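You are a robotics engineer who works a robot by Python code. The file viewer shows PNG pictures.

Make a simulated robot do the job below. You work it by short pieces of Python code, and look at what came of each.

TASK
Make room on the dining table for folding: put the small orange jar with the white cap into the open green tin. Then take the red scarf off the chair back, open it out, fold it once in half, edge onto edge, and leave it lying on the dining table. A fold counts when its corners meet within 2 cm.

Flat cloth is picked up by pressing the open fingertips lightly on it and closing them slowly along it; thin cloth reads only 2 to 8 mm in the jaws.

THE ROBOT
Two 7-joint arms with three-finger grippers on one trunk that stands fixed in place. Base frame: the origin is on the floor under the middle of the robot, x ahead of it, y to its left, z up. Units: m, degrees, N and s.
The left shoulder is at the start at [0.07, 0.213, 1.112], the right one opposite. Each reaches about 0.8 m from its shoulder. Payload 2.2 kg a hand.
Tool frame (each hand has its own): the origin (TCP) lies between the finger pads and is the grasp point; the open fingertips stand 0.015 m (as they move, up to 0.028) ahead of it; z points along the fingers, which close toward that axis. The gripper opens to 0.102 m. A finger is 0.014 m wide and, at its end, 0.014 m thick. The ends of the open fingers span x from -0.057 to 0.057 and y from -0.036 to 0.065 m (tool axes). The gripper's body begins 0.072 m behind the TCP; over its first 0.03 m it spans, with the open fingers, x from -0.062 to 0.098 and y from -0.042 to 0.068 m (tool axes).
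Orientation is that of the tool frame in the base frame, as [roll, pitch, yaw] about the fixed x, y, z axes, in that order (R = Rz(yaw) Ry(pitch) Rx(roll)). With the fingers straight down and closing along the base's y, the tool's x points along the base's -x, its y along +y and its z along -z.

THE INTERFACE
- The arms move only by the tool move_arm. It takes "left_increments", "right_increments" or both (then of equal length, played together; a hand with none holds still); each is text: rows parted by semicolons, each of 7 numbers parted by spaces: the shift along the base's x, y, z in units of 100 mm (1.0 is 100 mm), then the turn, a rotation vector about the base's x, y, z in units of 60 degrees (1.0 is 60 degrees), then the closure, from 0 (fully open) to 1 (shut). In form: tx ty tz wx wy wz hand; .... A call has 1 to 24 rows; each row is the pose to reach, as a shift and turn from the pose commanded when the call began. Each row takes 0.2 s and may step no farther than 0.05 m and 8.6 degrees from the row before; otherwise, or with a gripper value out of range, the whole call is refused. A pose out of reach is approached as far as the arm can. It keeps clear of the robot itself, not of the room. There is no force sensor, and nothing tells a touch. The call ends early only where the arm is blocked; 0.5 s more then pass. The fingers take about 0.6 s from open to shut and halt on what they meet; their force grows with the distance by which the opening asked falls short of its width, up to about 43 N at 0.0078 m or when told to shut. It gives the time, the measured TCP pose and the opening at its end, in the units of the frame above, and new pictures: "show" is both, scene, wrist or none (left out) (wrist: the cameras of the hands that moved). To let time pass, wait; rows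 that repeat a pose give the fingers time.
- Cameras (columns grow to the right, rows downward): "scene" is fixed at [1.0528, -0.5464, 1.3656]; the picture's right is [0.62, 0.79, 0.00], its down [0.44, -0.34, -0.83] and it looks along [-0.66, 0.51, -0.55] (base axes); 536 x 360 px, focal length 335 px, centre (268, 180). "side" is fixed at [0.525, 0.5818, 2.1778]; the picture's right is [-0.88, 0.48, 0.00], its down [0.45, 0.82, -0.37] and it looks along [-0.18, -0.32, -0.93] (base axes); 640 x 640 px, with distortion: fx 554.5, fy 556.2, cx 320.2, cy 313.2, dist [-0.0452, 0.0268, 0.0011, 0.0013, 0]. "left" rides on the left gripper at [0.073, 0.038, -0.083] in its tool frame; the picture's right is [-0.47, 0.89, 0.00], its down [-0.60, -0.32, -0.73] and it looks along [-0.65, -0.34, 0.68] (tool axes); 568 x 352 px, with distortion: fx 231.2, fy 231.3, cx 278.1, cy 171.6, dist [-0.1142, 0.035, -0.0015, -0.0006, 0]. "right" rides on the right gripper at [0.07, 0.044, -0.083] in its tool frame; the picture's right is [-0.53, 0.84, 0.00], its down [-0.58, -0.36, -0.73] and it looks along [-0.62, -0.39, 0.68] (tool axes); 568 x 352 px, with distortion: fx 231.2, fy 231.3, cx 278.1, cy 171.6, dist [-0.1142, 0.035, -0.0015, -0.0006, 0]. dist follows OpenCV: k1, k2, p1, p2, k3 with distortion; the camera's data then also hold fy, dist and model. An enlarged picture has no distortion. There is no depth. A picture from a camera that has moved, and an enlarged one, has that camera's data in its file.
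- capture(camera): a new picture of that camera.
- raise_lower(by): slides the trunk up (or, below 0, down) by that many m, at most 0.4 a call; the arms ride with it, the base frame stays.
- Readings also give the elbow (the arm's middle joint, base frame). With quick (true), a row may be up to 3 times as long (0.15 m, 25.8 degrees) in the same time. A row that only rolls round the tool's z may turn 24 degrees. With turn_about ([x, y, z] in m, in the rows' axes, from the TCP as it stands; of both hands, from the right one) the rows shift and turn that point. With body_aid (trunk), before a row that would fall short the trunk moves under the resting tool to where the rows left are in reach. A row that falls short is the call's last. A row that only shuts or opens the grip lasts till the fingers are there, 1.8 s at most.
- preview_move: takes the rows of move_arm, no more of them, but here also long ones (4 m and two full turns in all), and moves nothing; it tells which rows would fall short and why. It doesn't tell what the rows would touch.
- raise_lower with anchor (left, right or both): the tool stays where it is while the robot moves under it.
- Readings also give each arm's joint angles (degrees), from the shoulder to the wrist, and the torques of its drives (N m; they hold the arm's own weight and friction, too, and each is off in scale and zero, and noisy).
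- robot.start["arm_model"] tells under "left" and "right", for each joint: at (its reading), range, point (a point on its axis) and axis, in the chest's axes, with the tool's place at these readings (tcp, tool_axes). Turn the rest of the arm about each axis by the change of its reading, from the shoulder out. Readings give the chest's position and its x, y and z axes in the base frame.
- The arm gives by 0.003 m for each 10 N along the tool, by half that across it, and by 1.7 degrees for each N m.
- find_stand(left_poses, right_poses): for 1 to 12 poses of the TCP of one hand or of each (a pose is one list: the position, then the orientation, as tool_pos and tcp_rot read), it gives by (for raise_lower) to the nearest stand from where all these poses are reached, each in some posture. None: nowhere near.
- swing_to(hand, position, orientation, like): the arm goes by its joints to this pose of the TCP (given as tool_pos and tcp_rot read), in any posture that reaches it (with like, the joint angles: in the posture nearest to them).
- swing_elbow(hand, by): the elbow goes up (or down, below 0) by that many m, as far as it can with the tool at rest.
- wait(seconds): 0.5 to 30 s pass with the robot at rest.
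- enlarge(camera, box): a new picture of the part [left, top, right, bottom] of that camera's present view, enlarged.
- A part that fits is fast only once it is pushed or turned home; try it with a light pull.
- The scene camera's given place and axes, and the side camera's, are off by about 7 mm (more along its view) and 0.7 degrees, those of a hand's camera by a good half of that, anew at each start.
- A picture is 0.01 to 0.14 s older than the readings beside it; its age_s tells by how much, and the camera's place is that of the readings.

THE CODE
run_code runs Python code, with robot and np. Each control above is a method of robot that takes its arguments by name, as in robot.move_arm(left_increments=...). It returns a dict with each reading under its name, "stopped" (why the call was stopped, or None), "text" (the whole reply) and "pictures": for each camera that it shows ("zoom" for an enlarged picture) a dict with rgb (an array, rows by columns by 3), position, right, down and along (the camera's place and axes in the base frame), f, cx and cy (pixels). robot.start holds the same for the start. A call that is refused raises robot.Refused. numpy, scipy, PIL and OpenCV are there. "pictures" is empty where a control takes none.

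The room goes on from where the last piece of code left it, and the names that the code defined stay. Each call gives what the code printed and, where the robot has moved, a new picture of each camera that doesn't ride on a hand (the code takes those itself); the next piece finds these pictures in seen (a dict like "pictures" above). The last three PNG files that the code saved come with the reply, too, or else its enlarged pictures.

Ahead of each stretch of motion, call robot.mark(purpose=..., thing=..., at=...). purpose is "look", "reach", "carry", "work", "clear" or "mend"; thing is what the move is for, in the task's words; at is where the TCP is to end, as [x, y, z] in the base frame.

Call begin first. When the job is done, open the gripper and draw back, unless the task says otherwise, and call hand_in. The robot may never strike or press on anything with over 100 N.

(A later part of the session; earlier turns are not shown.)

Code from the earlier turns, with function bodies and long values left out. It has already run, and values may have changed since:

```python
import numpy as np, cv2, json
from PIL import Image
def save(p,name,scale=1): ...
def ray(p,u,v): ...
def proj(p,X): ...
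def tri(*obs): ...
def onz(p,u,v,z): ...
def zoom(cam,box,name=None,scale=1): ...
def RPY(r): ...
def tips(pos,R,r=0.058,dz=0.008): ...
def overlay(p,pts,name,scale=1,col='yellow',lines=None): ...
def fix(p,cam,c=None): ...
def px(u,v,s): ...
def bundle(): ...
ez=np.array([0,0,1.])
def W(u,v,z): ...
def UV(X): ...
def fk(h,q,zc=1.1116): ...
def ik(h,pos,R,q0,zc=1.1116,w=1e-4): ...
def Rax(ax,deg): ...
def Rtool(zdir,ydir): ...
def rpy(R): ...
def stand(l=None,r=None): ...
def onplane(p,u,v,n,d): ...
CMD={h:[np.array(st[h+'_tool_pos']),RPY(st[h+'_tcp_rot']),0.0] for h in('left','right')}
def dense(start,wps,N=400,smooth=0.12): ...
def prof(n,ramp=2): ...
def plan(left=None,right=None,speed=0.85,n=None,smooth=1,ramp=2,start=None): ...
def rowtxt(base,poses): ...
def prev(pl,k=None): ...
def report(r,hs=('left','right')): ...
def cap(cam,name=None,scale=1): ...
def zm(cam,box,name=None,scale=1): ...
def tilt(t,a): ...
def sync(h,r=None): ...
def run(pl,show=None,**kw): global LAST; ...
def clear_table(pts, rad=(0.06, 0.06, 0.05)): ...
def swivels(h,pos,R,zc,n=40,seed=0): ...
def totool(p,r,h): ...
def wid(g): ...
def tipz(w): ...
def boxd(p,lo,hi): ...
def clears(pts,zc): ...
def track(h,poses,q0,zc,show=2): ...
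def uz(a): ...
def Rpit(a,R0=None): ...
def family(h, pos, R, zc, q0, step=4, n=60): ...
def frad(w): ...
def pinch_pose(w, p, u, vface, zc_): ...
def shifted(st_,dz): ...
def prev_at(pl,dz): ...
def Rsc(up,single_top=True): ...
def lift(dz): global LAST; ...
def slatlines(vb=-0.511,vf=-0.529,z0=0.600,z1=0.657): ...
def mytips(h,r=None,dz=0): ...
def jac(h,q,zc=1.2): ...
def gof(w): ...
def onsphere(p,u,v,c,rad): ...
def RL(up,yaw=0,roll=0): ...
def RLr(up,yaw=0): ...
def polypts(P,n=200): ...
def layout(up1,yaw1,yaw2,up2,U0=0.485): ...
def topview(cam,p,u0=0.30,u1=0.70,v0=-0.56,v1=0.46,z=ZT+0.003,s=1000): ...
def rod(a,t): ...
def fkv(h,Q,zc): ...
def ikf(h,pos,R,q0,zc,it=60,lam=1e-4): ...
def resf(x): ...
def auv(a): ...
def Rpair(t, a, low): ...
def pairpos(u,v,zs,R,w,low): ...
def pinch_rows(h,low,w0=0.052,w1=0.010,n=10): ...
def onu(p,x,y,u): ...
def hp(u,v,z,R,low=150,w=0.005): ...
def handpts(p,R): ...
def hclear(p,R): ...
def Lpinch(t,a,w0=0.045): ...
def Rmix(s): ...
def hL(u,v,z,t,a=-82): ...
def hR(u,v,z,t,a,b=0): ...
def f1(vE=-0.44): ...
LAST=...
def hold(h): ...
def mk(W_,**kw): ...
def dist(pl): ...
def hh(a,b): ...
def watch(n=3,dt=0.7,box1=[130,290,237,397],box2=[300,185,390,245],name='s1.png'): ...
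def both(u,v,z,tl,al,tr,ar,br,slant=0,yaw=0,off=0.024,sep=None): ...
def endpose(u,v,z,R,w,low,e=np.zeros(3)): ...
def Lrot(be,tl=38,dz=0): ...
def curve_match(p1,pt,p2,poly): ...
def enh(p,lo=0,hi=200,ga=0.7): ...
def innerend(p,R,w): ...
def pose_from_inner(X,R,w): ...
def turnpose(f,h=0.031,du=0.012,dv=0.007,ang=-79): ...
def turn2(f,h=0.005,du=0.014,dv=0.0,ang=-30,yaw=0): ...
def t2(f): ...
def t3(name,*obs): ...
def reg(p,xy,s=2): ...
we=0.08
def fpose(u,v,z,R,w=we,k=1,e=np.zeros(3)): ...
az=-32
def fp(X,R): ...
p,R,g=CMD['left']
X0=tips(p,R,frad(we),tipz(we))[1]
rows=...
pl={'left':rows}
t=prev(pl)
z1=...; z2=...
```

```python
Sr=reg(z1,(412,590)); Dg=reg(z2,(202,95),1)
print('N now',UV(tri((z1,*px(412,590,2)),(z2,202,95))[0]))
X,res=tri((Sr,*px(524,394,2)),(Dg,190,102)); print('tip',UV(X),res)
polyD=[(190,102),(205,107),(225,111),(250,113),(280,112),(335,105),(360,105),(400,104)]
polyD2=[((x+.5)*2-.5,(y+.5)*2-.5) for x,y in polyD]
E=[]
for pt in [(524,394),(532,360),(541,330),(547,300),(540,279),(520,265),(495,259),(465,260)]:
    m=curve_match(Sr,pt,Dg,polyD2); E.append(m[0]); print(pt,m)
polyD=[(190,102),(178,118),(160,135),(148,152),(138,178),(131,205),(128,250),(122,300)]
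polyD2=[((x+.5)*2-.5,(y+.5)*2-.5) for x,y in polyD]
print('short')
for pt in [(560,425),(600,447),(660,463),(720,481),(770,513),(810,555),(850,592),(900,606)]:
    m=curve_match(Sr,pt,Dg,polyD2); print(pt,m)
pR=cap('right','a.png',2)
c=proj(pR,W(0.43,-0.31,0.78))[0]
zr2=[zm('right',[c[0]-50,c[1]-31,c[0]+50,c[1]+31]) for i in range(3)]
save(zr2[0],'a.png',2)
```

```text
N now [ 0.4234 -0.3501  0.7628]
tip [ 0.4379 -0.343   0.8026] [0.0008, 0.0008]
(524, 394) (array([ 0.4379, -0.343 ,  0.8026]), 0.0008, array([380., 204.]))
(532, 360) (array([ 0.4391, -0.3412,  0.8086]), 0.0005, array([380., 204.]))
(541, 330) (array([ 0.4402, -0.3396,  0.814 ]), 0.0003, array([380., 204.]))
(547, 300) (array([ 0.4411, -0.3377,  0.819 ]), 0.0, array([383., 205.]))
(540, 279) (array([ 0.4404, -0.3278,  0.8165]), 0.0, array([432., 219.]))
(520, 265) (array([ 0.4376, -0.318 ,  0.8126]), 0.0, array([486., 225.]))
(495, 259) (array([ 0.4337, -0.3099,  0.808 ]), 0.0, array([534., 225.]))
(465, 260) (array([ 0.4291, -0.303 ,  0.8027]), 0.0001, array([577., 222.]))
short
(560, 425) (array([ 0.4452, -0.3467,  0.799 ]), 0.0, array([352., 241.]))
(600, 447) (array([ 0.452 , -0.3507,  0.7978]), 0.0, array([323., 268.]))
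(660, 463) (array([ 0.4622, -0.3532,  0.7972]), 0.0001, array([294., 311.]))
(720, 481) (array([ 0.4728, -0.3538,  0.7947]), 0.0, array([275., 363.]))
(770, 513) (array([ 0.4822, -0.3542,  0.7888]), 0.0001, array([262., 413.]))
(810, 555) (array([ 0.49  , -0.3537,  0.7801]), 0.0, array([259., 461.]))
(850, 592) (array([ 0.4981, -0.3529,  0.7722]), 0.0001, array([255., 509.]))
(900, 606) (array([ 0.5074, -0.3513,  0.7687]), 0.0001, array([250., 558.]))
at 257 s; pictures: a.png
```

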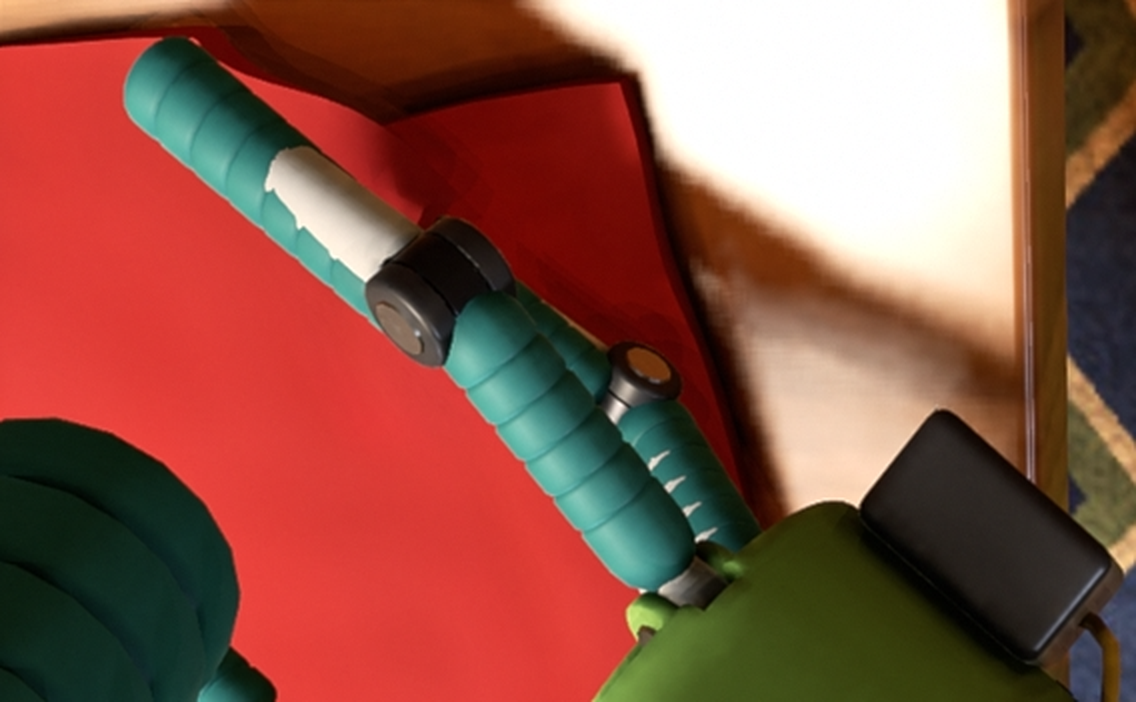

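```python
p,R,g=CMD['left']
X0=tips(p,R,frad(we),tipz(we))[1]
st=[((-0.002,-0.003,-0.002),78),((-0.006,-0.007,-0.008),76),((-0.010,-0.010,-0.014),74),((-0.013,-0.012,-0.019),72),((-0.015,-0.013,-0.0225),71)]
rows=[fp(X0+W(*o),Rpair(t_,az,210)) for o,t_ in st]
pl={'left':rows}; t=prev(pl); print(t,[hclear(x[0],x[1])[1] for x in rows])
if 'every row' in t:
    robot.mark(purpose='mend',thing='red scarf (lay the near corner flat)',at=[float(x) for x in rows[-1][0]])
    r=run(pl)
    print(UV(mytips('left')), UV(np.array(LAST['left_tool_pos'])-CMD['left'][0]))
    zl=zm('left',[205,105,345,225],'a.png',2)
    z1=zm('scene',[300,170,360,214],'b.png',2)
    z2=zm('side',[190,335,290,435],'c.png',1)
```

```text
every row is in reach [np.float64(0.056), np.float64(0.053), np.float64(0.051), np.float64(0.049), np.float64(0.047)]
left uvz [ 0.4392 -0.346   0.8265] err mm [ 0.6 -0.8  1.3] deg 0.4 w 0.0795 q [21.6, 0.9, -60.8, 52.3, -62.0, -57.4, -40.5] elbow [2.7490e-01 1.0000e-04 1.0409e+00] tq [10.65, -4.24, 2.11, 4.11, -1.02, -0.2, 0.06]
t 258.4 chest [0.0004, -0.0004, 1.3166] stopped None
[[ 0.4423 -0.3951  0.8415]
 [ 0.4442 -0.3494  0.7755]
 [ 0.4847 -0.3268  0.8411]] [-0.0001 -0.001   0.0013]
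at 259 s; pictures: scene, side, a.png, b.png, c.png
```

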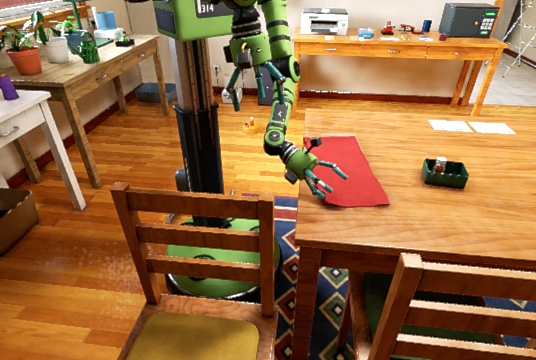

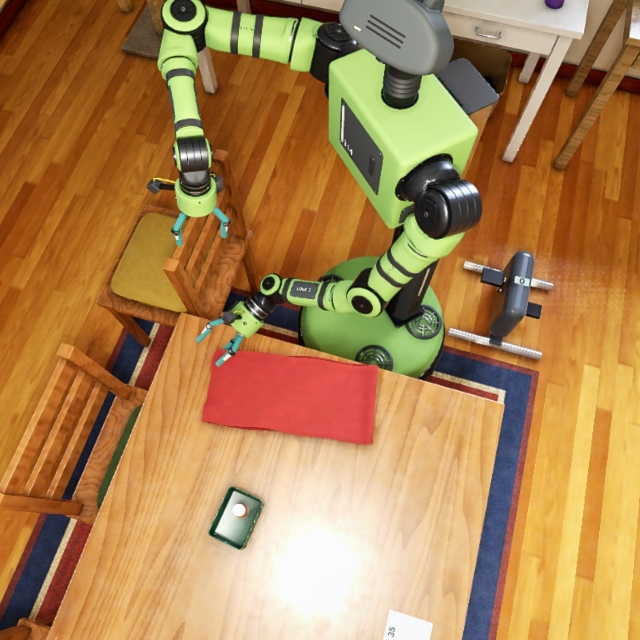

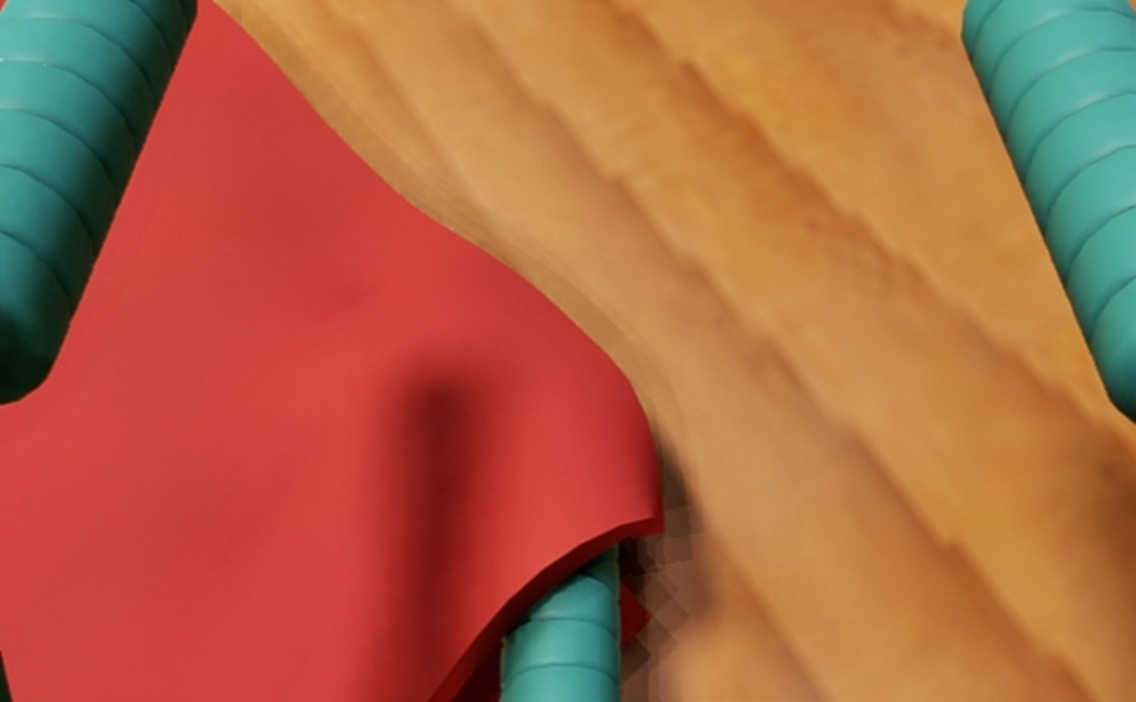

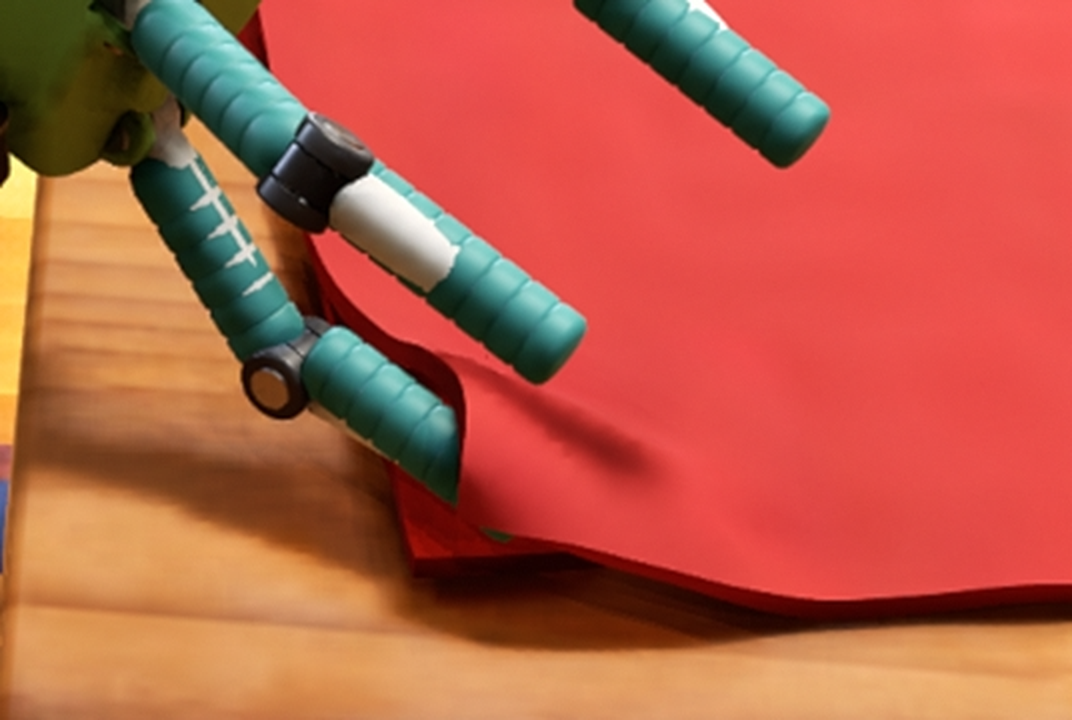

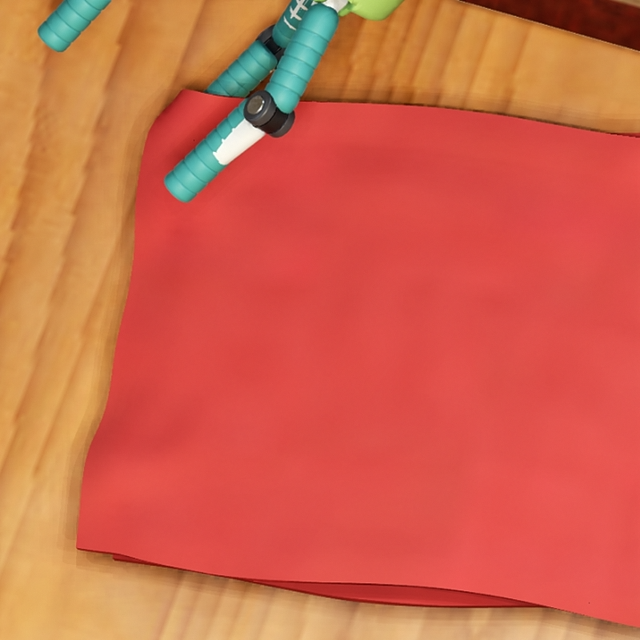

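```python
p,R,g=CMD['left']
st=[(-0.004,0,-0.001),(-0.010,0,-0.002),(-0.017,0,-0.002),(-0.025,0,-0.002),(-0.034,0.001,-0.001),(-0.043,0.005,0.006),(-0.048,0.012,0.022),(-0.049,0.018,0.038)]
rows=[(p+W(*o),R,g) for o in st]
pl={'left':rows}; t=prev(pl); print(t,[hclear(x[0],x[1])[1] for x in rows])
q=track('left',rows,LAST['left_joint angles'],LAST['chest position'][2],show=2)
if 'every row' in t:
    robot.mark(purpose='clear',thing='red scarf',at=[float(x) for x in rows[-1][0]])
    r=run(pl)
    print(UV(mytips('left')))
    zl=cap('left','a.png',2)
    z1=zm('scene',[305,155,395,215],'b.png',2)
    z2=zm('side',[190,335,290,435],'c.png',1)
```

```text
every row is in reach [np.float64(0.046), np.float64(0.045), np.float64(0.045), np.float64(0.045), np.float64(0.048), np.float64(0.057), np.float64(0.074), np.float64(0.089)]
1 [ 0.435 -0.345  0.824] [ 21.   1. -61.  52. -62. -58. -41.] e 0.0 elb [0.272 0.    1.04 ] {'chair': 0.212, 'table': 0.113, 'chest': 0.019}
3 [ 0.422 -0.345  0.823] [ 20.  -0. -62.  52. -63. -59. -41.] e 0.0 elb [0.266 0.    1.039] {'chair': 0.212, 'table': 0.12, 'chest': 0.016}
5 [ 0.405 -0.344  0.824] [ 19.  -1. -62.  54. -63. -61. -41.] e 0.0 elb [0.258 0.003 1.036] {'chair': 0.213, 'table': 0.131, 'chest': 0.014}
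7 [ 0.391 -0.333  0.847] [ 16.   3. -62.  66. -61. -65. -49.] e 0.0 elb [0.26  0.027 1.029] {'chair': 0.225, 'table': 0.158, 'chest': 0.026}
8 [ 0.39  -0.327  0.863] [ 14.   5. -61.  73. -60. -66. -53.] e 0.0 elb [0.264 0.04  1.027] {'chair': 0.232, 'table': 0.171, 'chest': 0.033}
left uvz [ 0.3884 -0.3262  0.8638] err mm [-1.9 -0.8  0.6] deg 0.3 w 0.0795 q [13.8, 4.7, -60.8, 73.0, -60.3, -66.2, -52.7] elbow [0.2635 0.0397 1.0274] tq [8.73, -4.23, 1.53, 4.59, -1.36, -0.13, 0.13]
t 260.7 chest [0.0002, -0.0001, 1.3166] stopped None
[[ 0.3915 -0.3753  0.8787]
 [ 0.3934 -0.3295  0.8128]
 [ 0.4339 -0.3071  0.8784]]
at 261 s; pictures: scene, side, a.png, b.png, c.png
```

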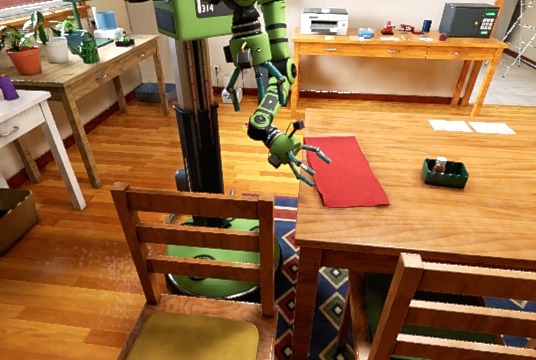

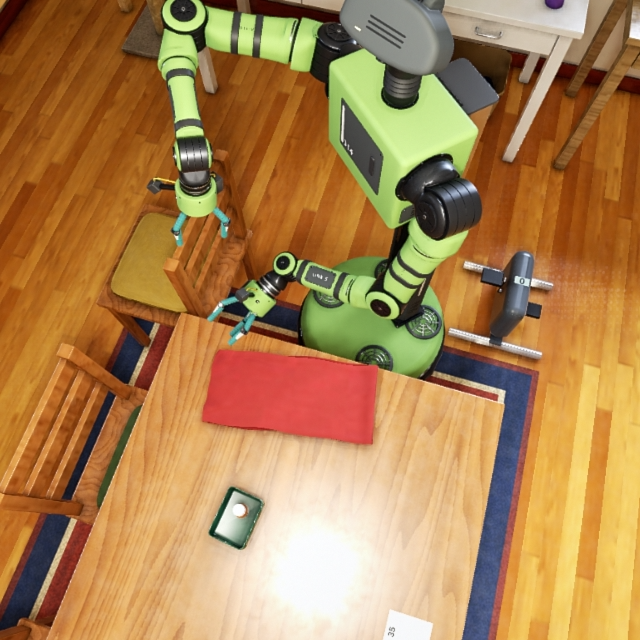

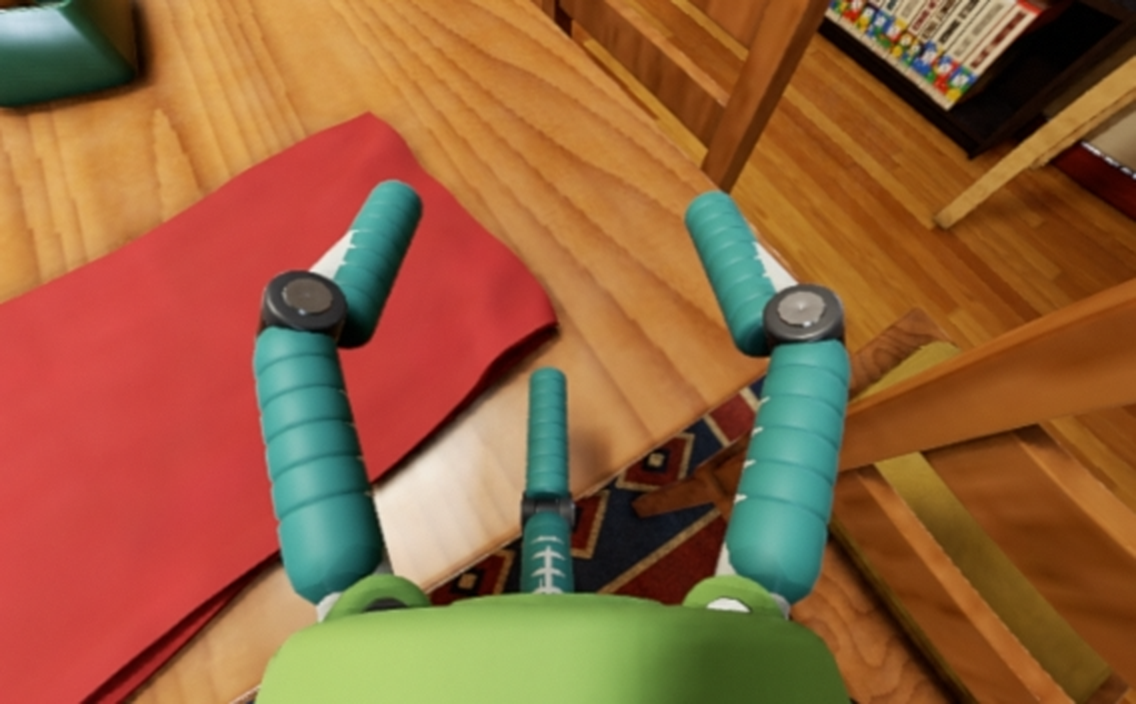

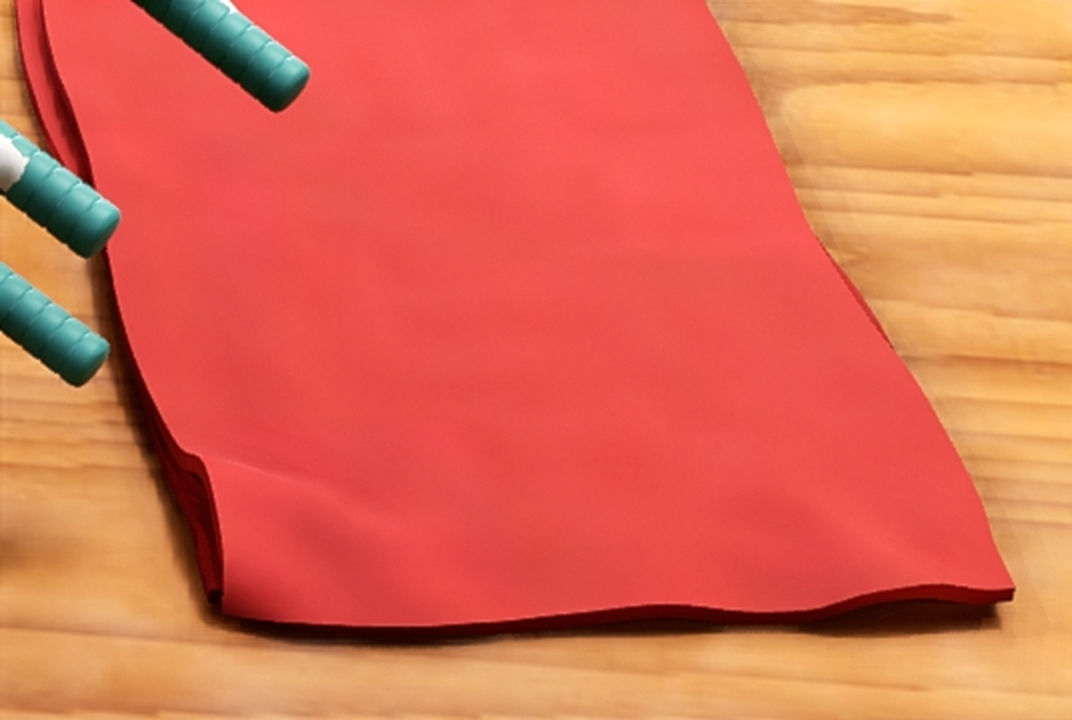

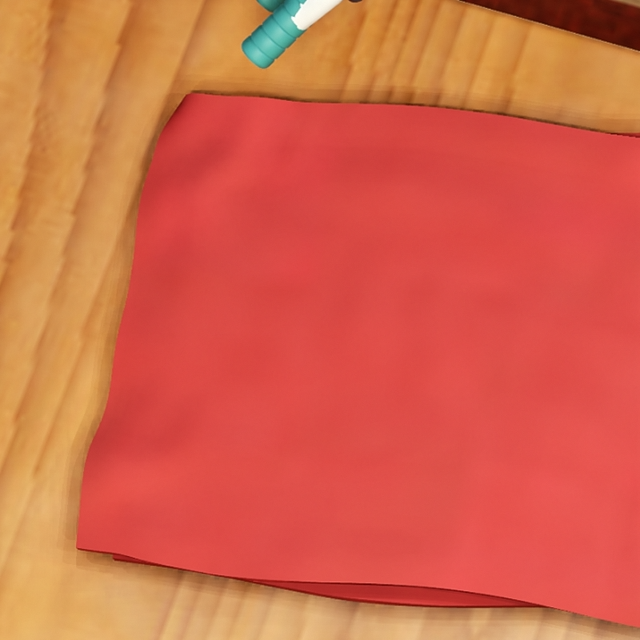

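```python
zl=[zm('left',[225,125,305,205]) for i in range(4)]
Image.fromarray(enh(zl,0,230,0.65)).resize((1136,704),Image.LANCZOS).save('a.png')
zs=[zm('scene',[312,186,348,212]) for i in range(5)]
Image.fromarray(enh(zs,0,255,0.75)).resize((1072,720),Image.LANCZOS).save('b.png')
zf=zm('side',[196,405,226,435],'c.png',1)
print(zl[0]['rgb'].shape)
```

```text
(351, 568, 3)
at 261 s; pictures: a.png, b.png, c.png
```

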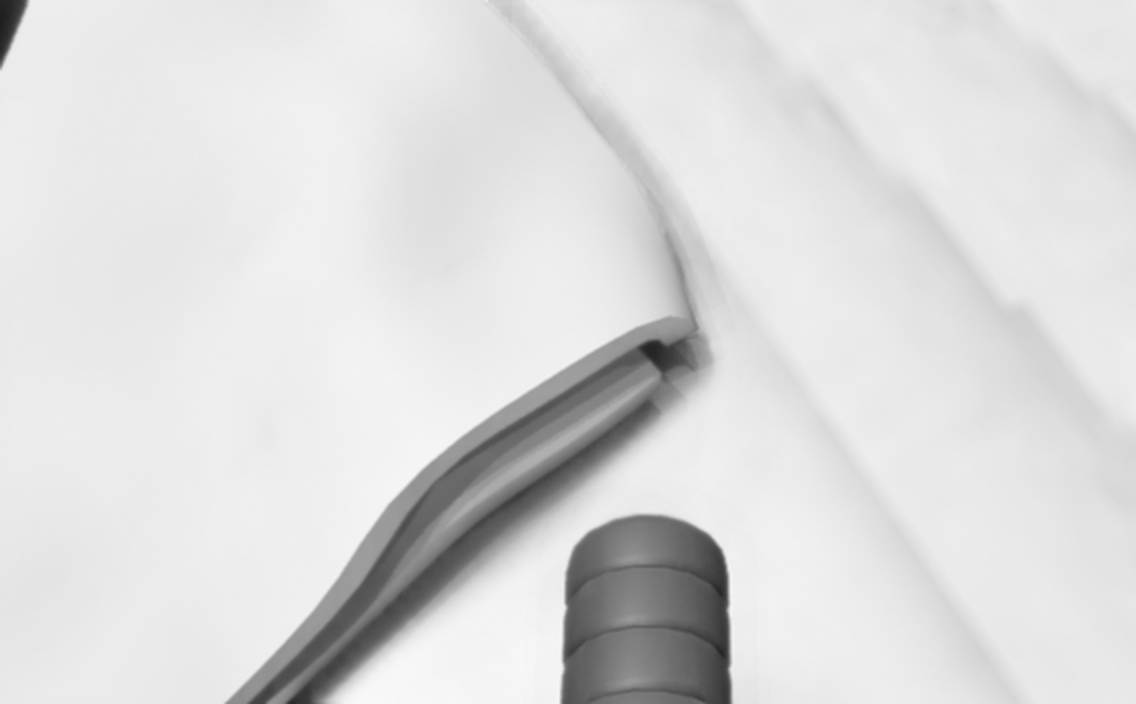

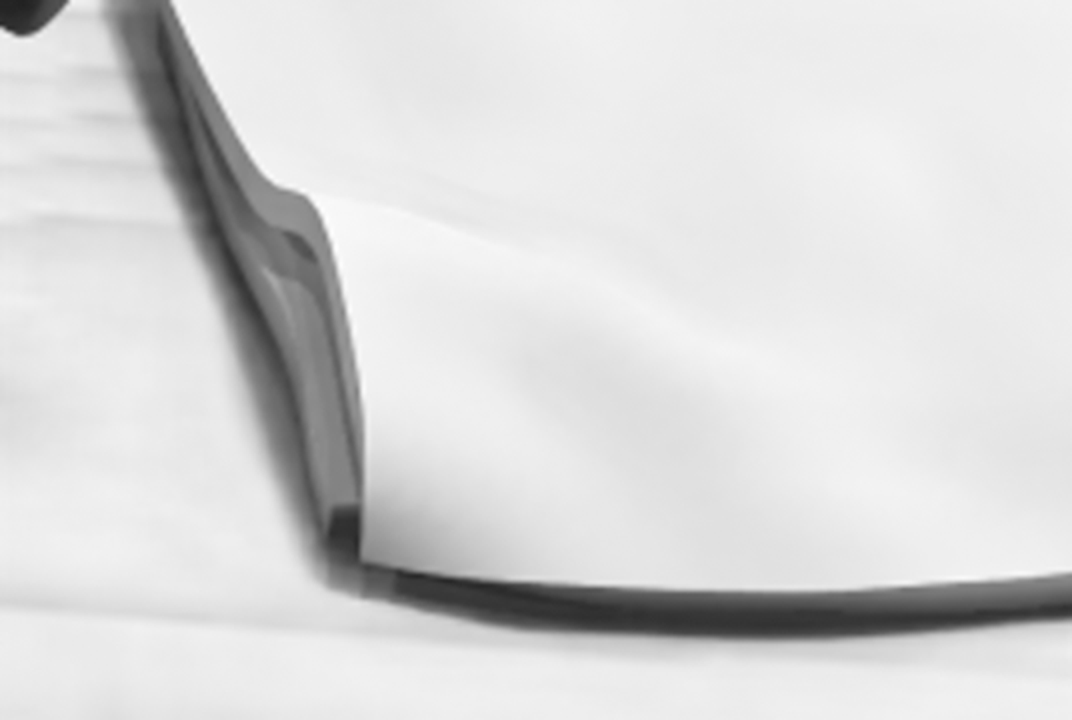

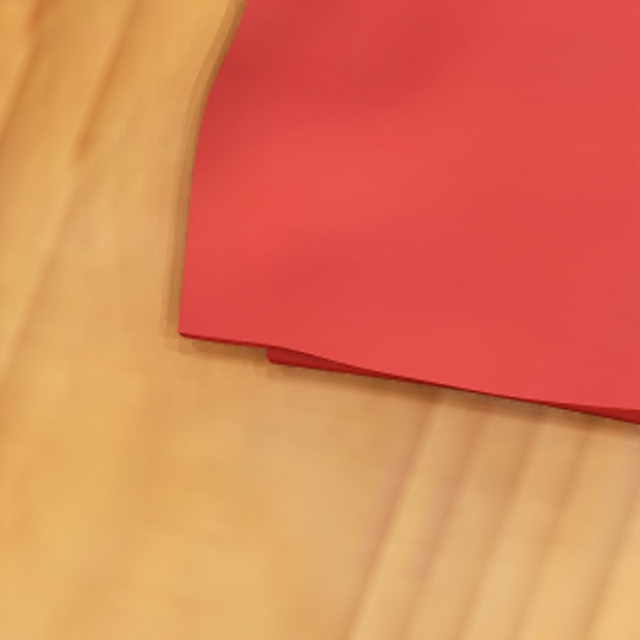

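```python
Ct=tri((zl[0],*px(694,326,2)),(zs[0],*px(361,560,2))); Cb=tri((zl[0],*px(660,374,2)),(zs[0],*px(330,507,2)))
print('near top',UV(Ct[0]),Ct[1],'near bottom',UV(Cb[0]),Cb[1],'gap',np.linalg.norm(Ct[0]-Cb[0]))
Tf_=tri((zf,180,332),(z1,*px(1014,589,2))); print('far top',UV(Tf_[0]),Tf_[1])
for zt in (0.763,0.766,0.770):
    T=onz(zf,180,332,zt); F=onz(zf,267,359,0.763); print(zt,UV(T),UV(F),np.linalg.norm(T-F))
za=zm('side',[185,300,395,510],'a.png',1)
zb=zm('scene',[290,120,480,230],'b.png',2)
zc_=zm('side',[195,475,280,560],'c.png',1)
```

```text
near top [ 0.4277 -0.3614  0.7649] [0.0016, 0.0016] near bottom [ 0.4243 -0.3545  0.7661] [0.0014, 0.0014] gap 0.0078089692021419315
far top [ 0.6168 -0.3309  0.7669] [0.0002, 0.0002]
0.763 [ 0.6166 -0.3319  0.763 ] [ 0.6166 -0.3165  0.763 ] 0.015414927829866766
0.766 [ 0.6169 -0.3311  0.766 ] [ 0.6166 -0.3165  0.763 ] 0.014874810923168034
0.77 [ 0.6174 -0.33    0.77  ] [ 0.6166 -0.3165  0.763 ] 0.015231874474272699
at 261 s; pictures: a.png, b.png, c.png
```

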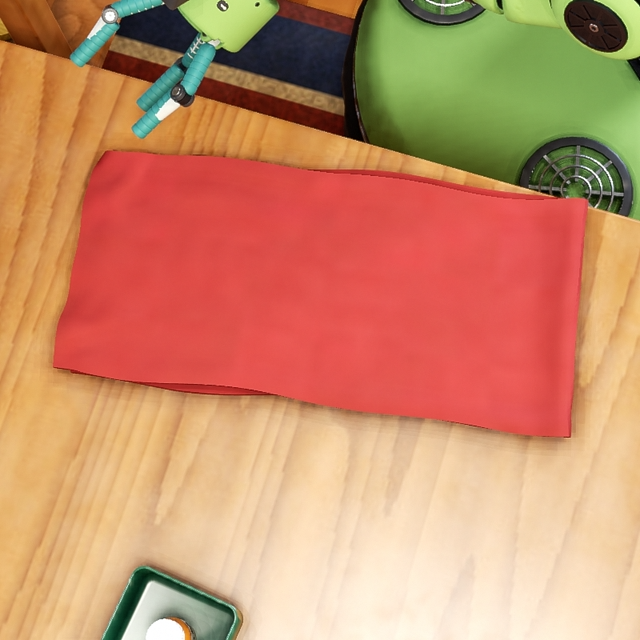

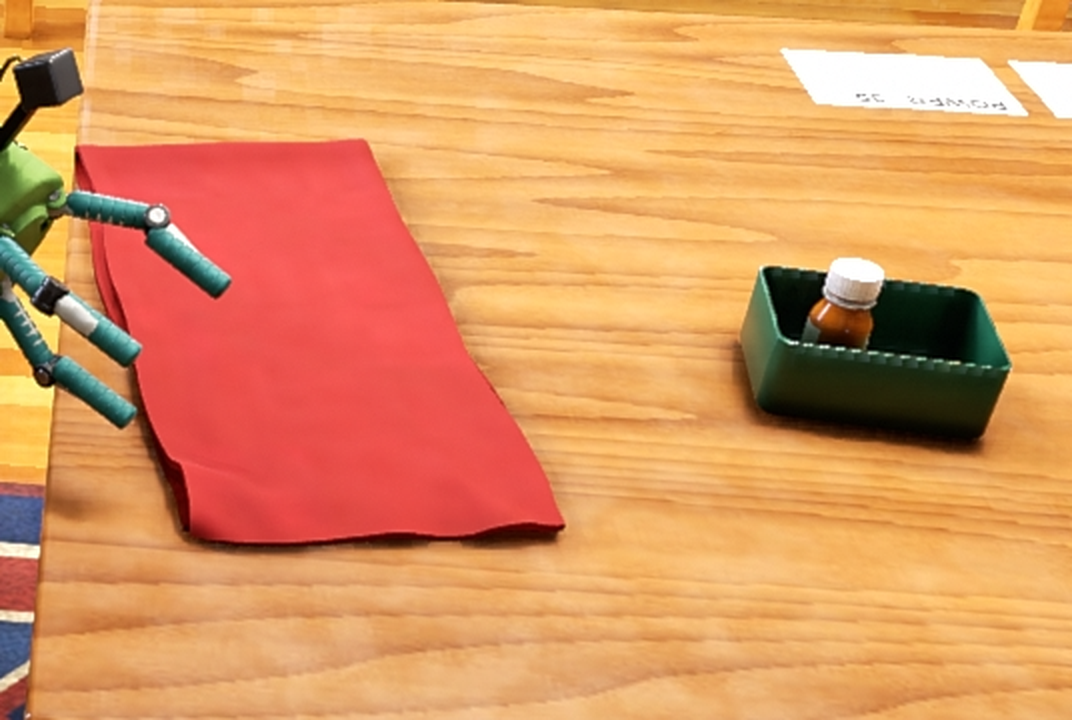

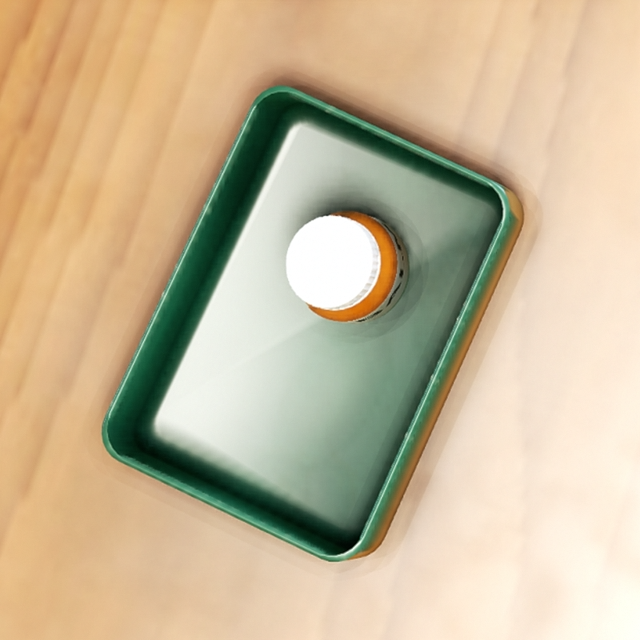

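```python
p,R,g=CMD['left']
pf=W(0.385,-0.235,1.01); Rf=Rpair(62,-45,210)
pl=plan(left=[(pf,Rf,0.0)],speed=0.8)
t=prev(pl); print(len(pl['left']),t, hh((pf,Rf),CMD['right']))
q=track('left',pl['left'],LAST['left_joint angles'],LAST['chest position'][2],show=2)
if 'every row' in t:
    robot.mark(purpose='clear',thing='red scarf',at=[float(x) for x in pf])
    r=run(pl)
    print(LAST['left_gripper_width'],LAST['right_gripper_width'])
    z1=zm('scene',[305,155,395,215],'a.png',2)
    za=zm('side',[185,300,395,510],'b.png',1)
    zf=zm('side',[196,405,226,435],'c.png',1)
```

```text
7 every row is in reach 0.159
1 [ 0.39  -0.321  0.873] [ 13.   7. -60.  78. -58. -66. -56.] e 0.0 elb [0.267 0.052 1.025] {'chair': 0.242, 'table': 0.179, 'chest': 0.039}
3 [ 0.388 -0.29   0.922] [ 10.  17. -59. 100. -48. -69. -70.] e 0.0 elb [0.292 0.101 1.028] {'chair': 0.295, 'table': 0.218, 'chest': 0.068}
5 [ 0.386 -0.253  0.981] [  9.  27. -58. 122. -36. -75. -82.] e 0.0 elb [0.324 0.142 1.043] {'chair': 0.364, 'table': 0.227, 'chest': 0.067}
7 [ 0.385 -0.235  1.01 ] [  9.  32. -56. 131. -29. -78. -87.] e 0.0 elb [0.339 0.158 1.054] {'chair': 0.4, 'table': 0.237, 'chest': 0.051}
left uvz [ 0.382  -0.2358  1.0132] err mm [-1.6 -2.7  3.2] deg 0.3 w 0.1 q [8.6, 30.7, -55.3, 131.1, -29.7, -78.6, -87.6] elbow [0.3354 0.1579 1.0485] tq [6.86, 0.02, 3.19, 4.29, -1.24, 0.8, 0.1]
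t 262.8 chest [0.0003, -0.0001, 1.3167] stopped None
0.1 0.0991
at 263 s; pictures: scene, side, a.png, b.png, c.png
```

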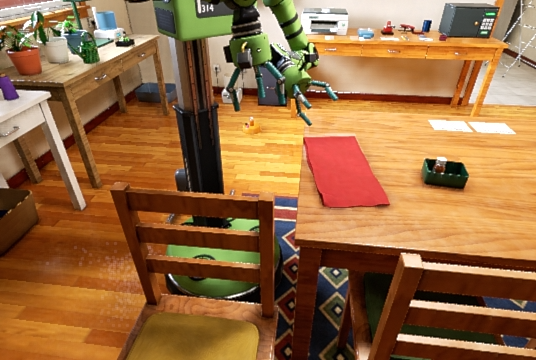

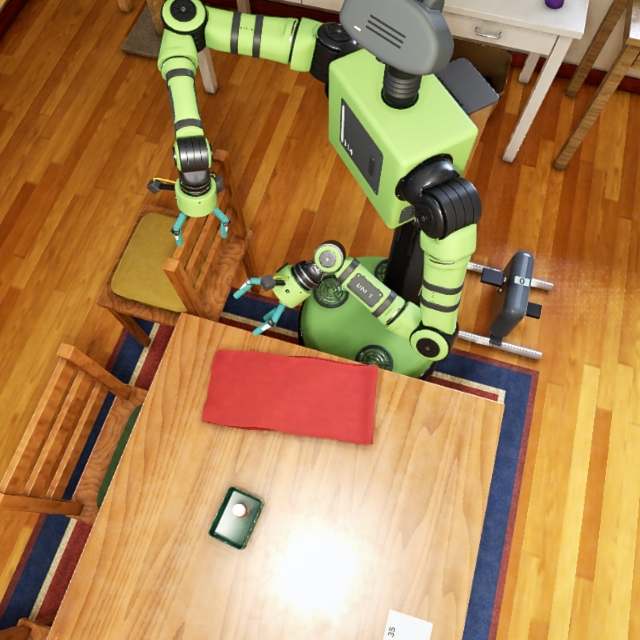

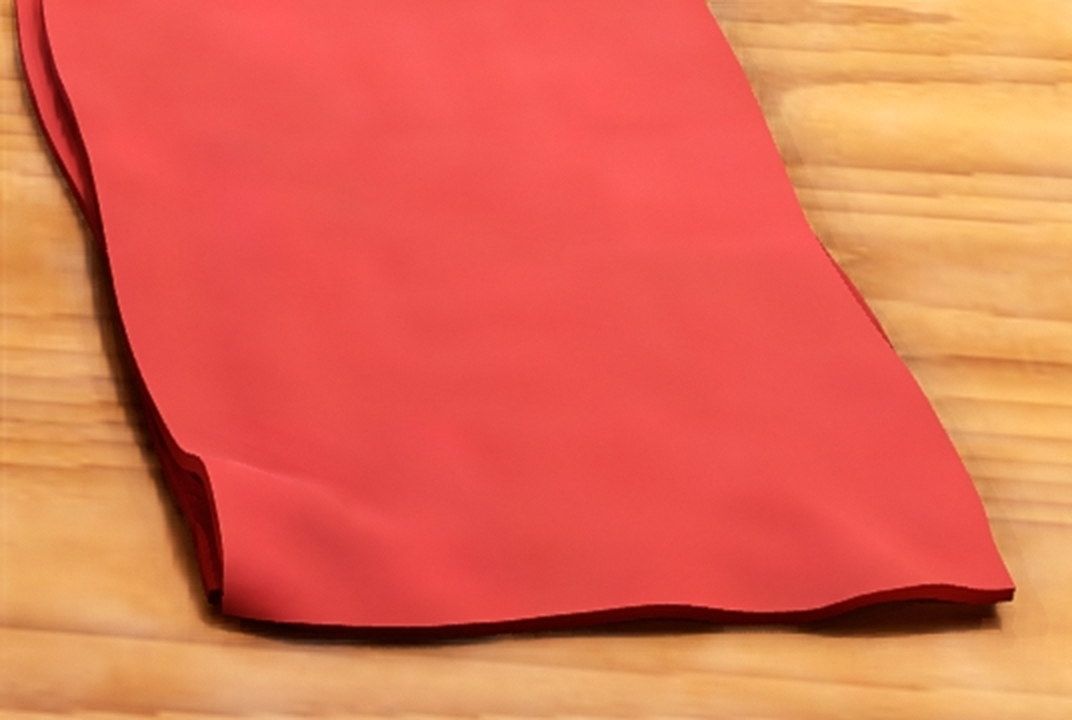

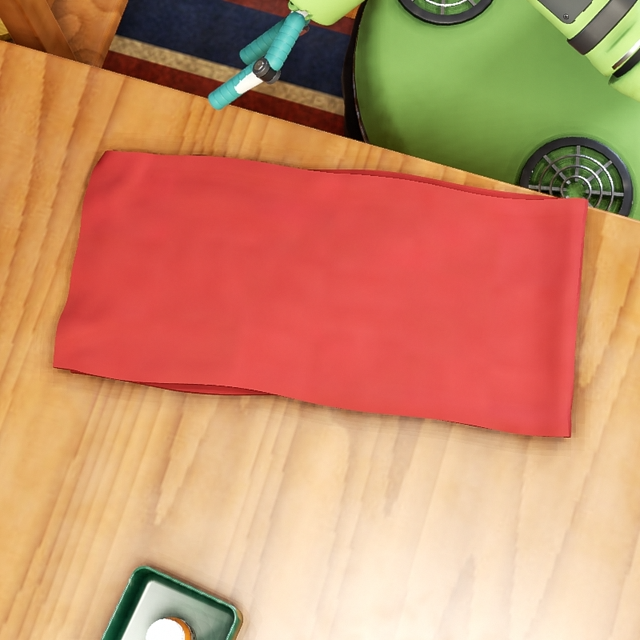

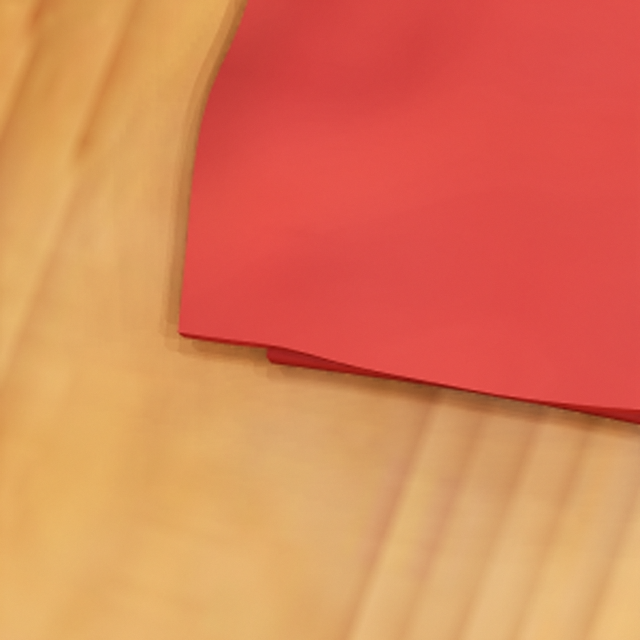

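Request:
hand_in()

```text
Handed in.
```

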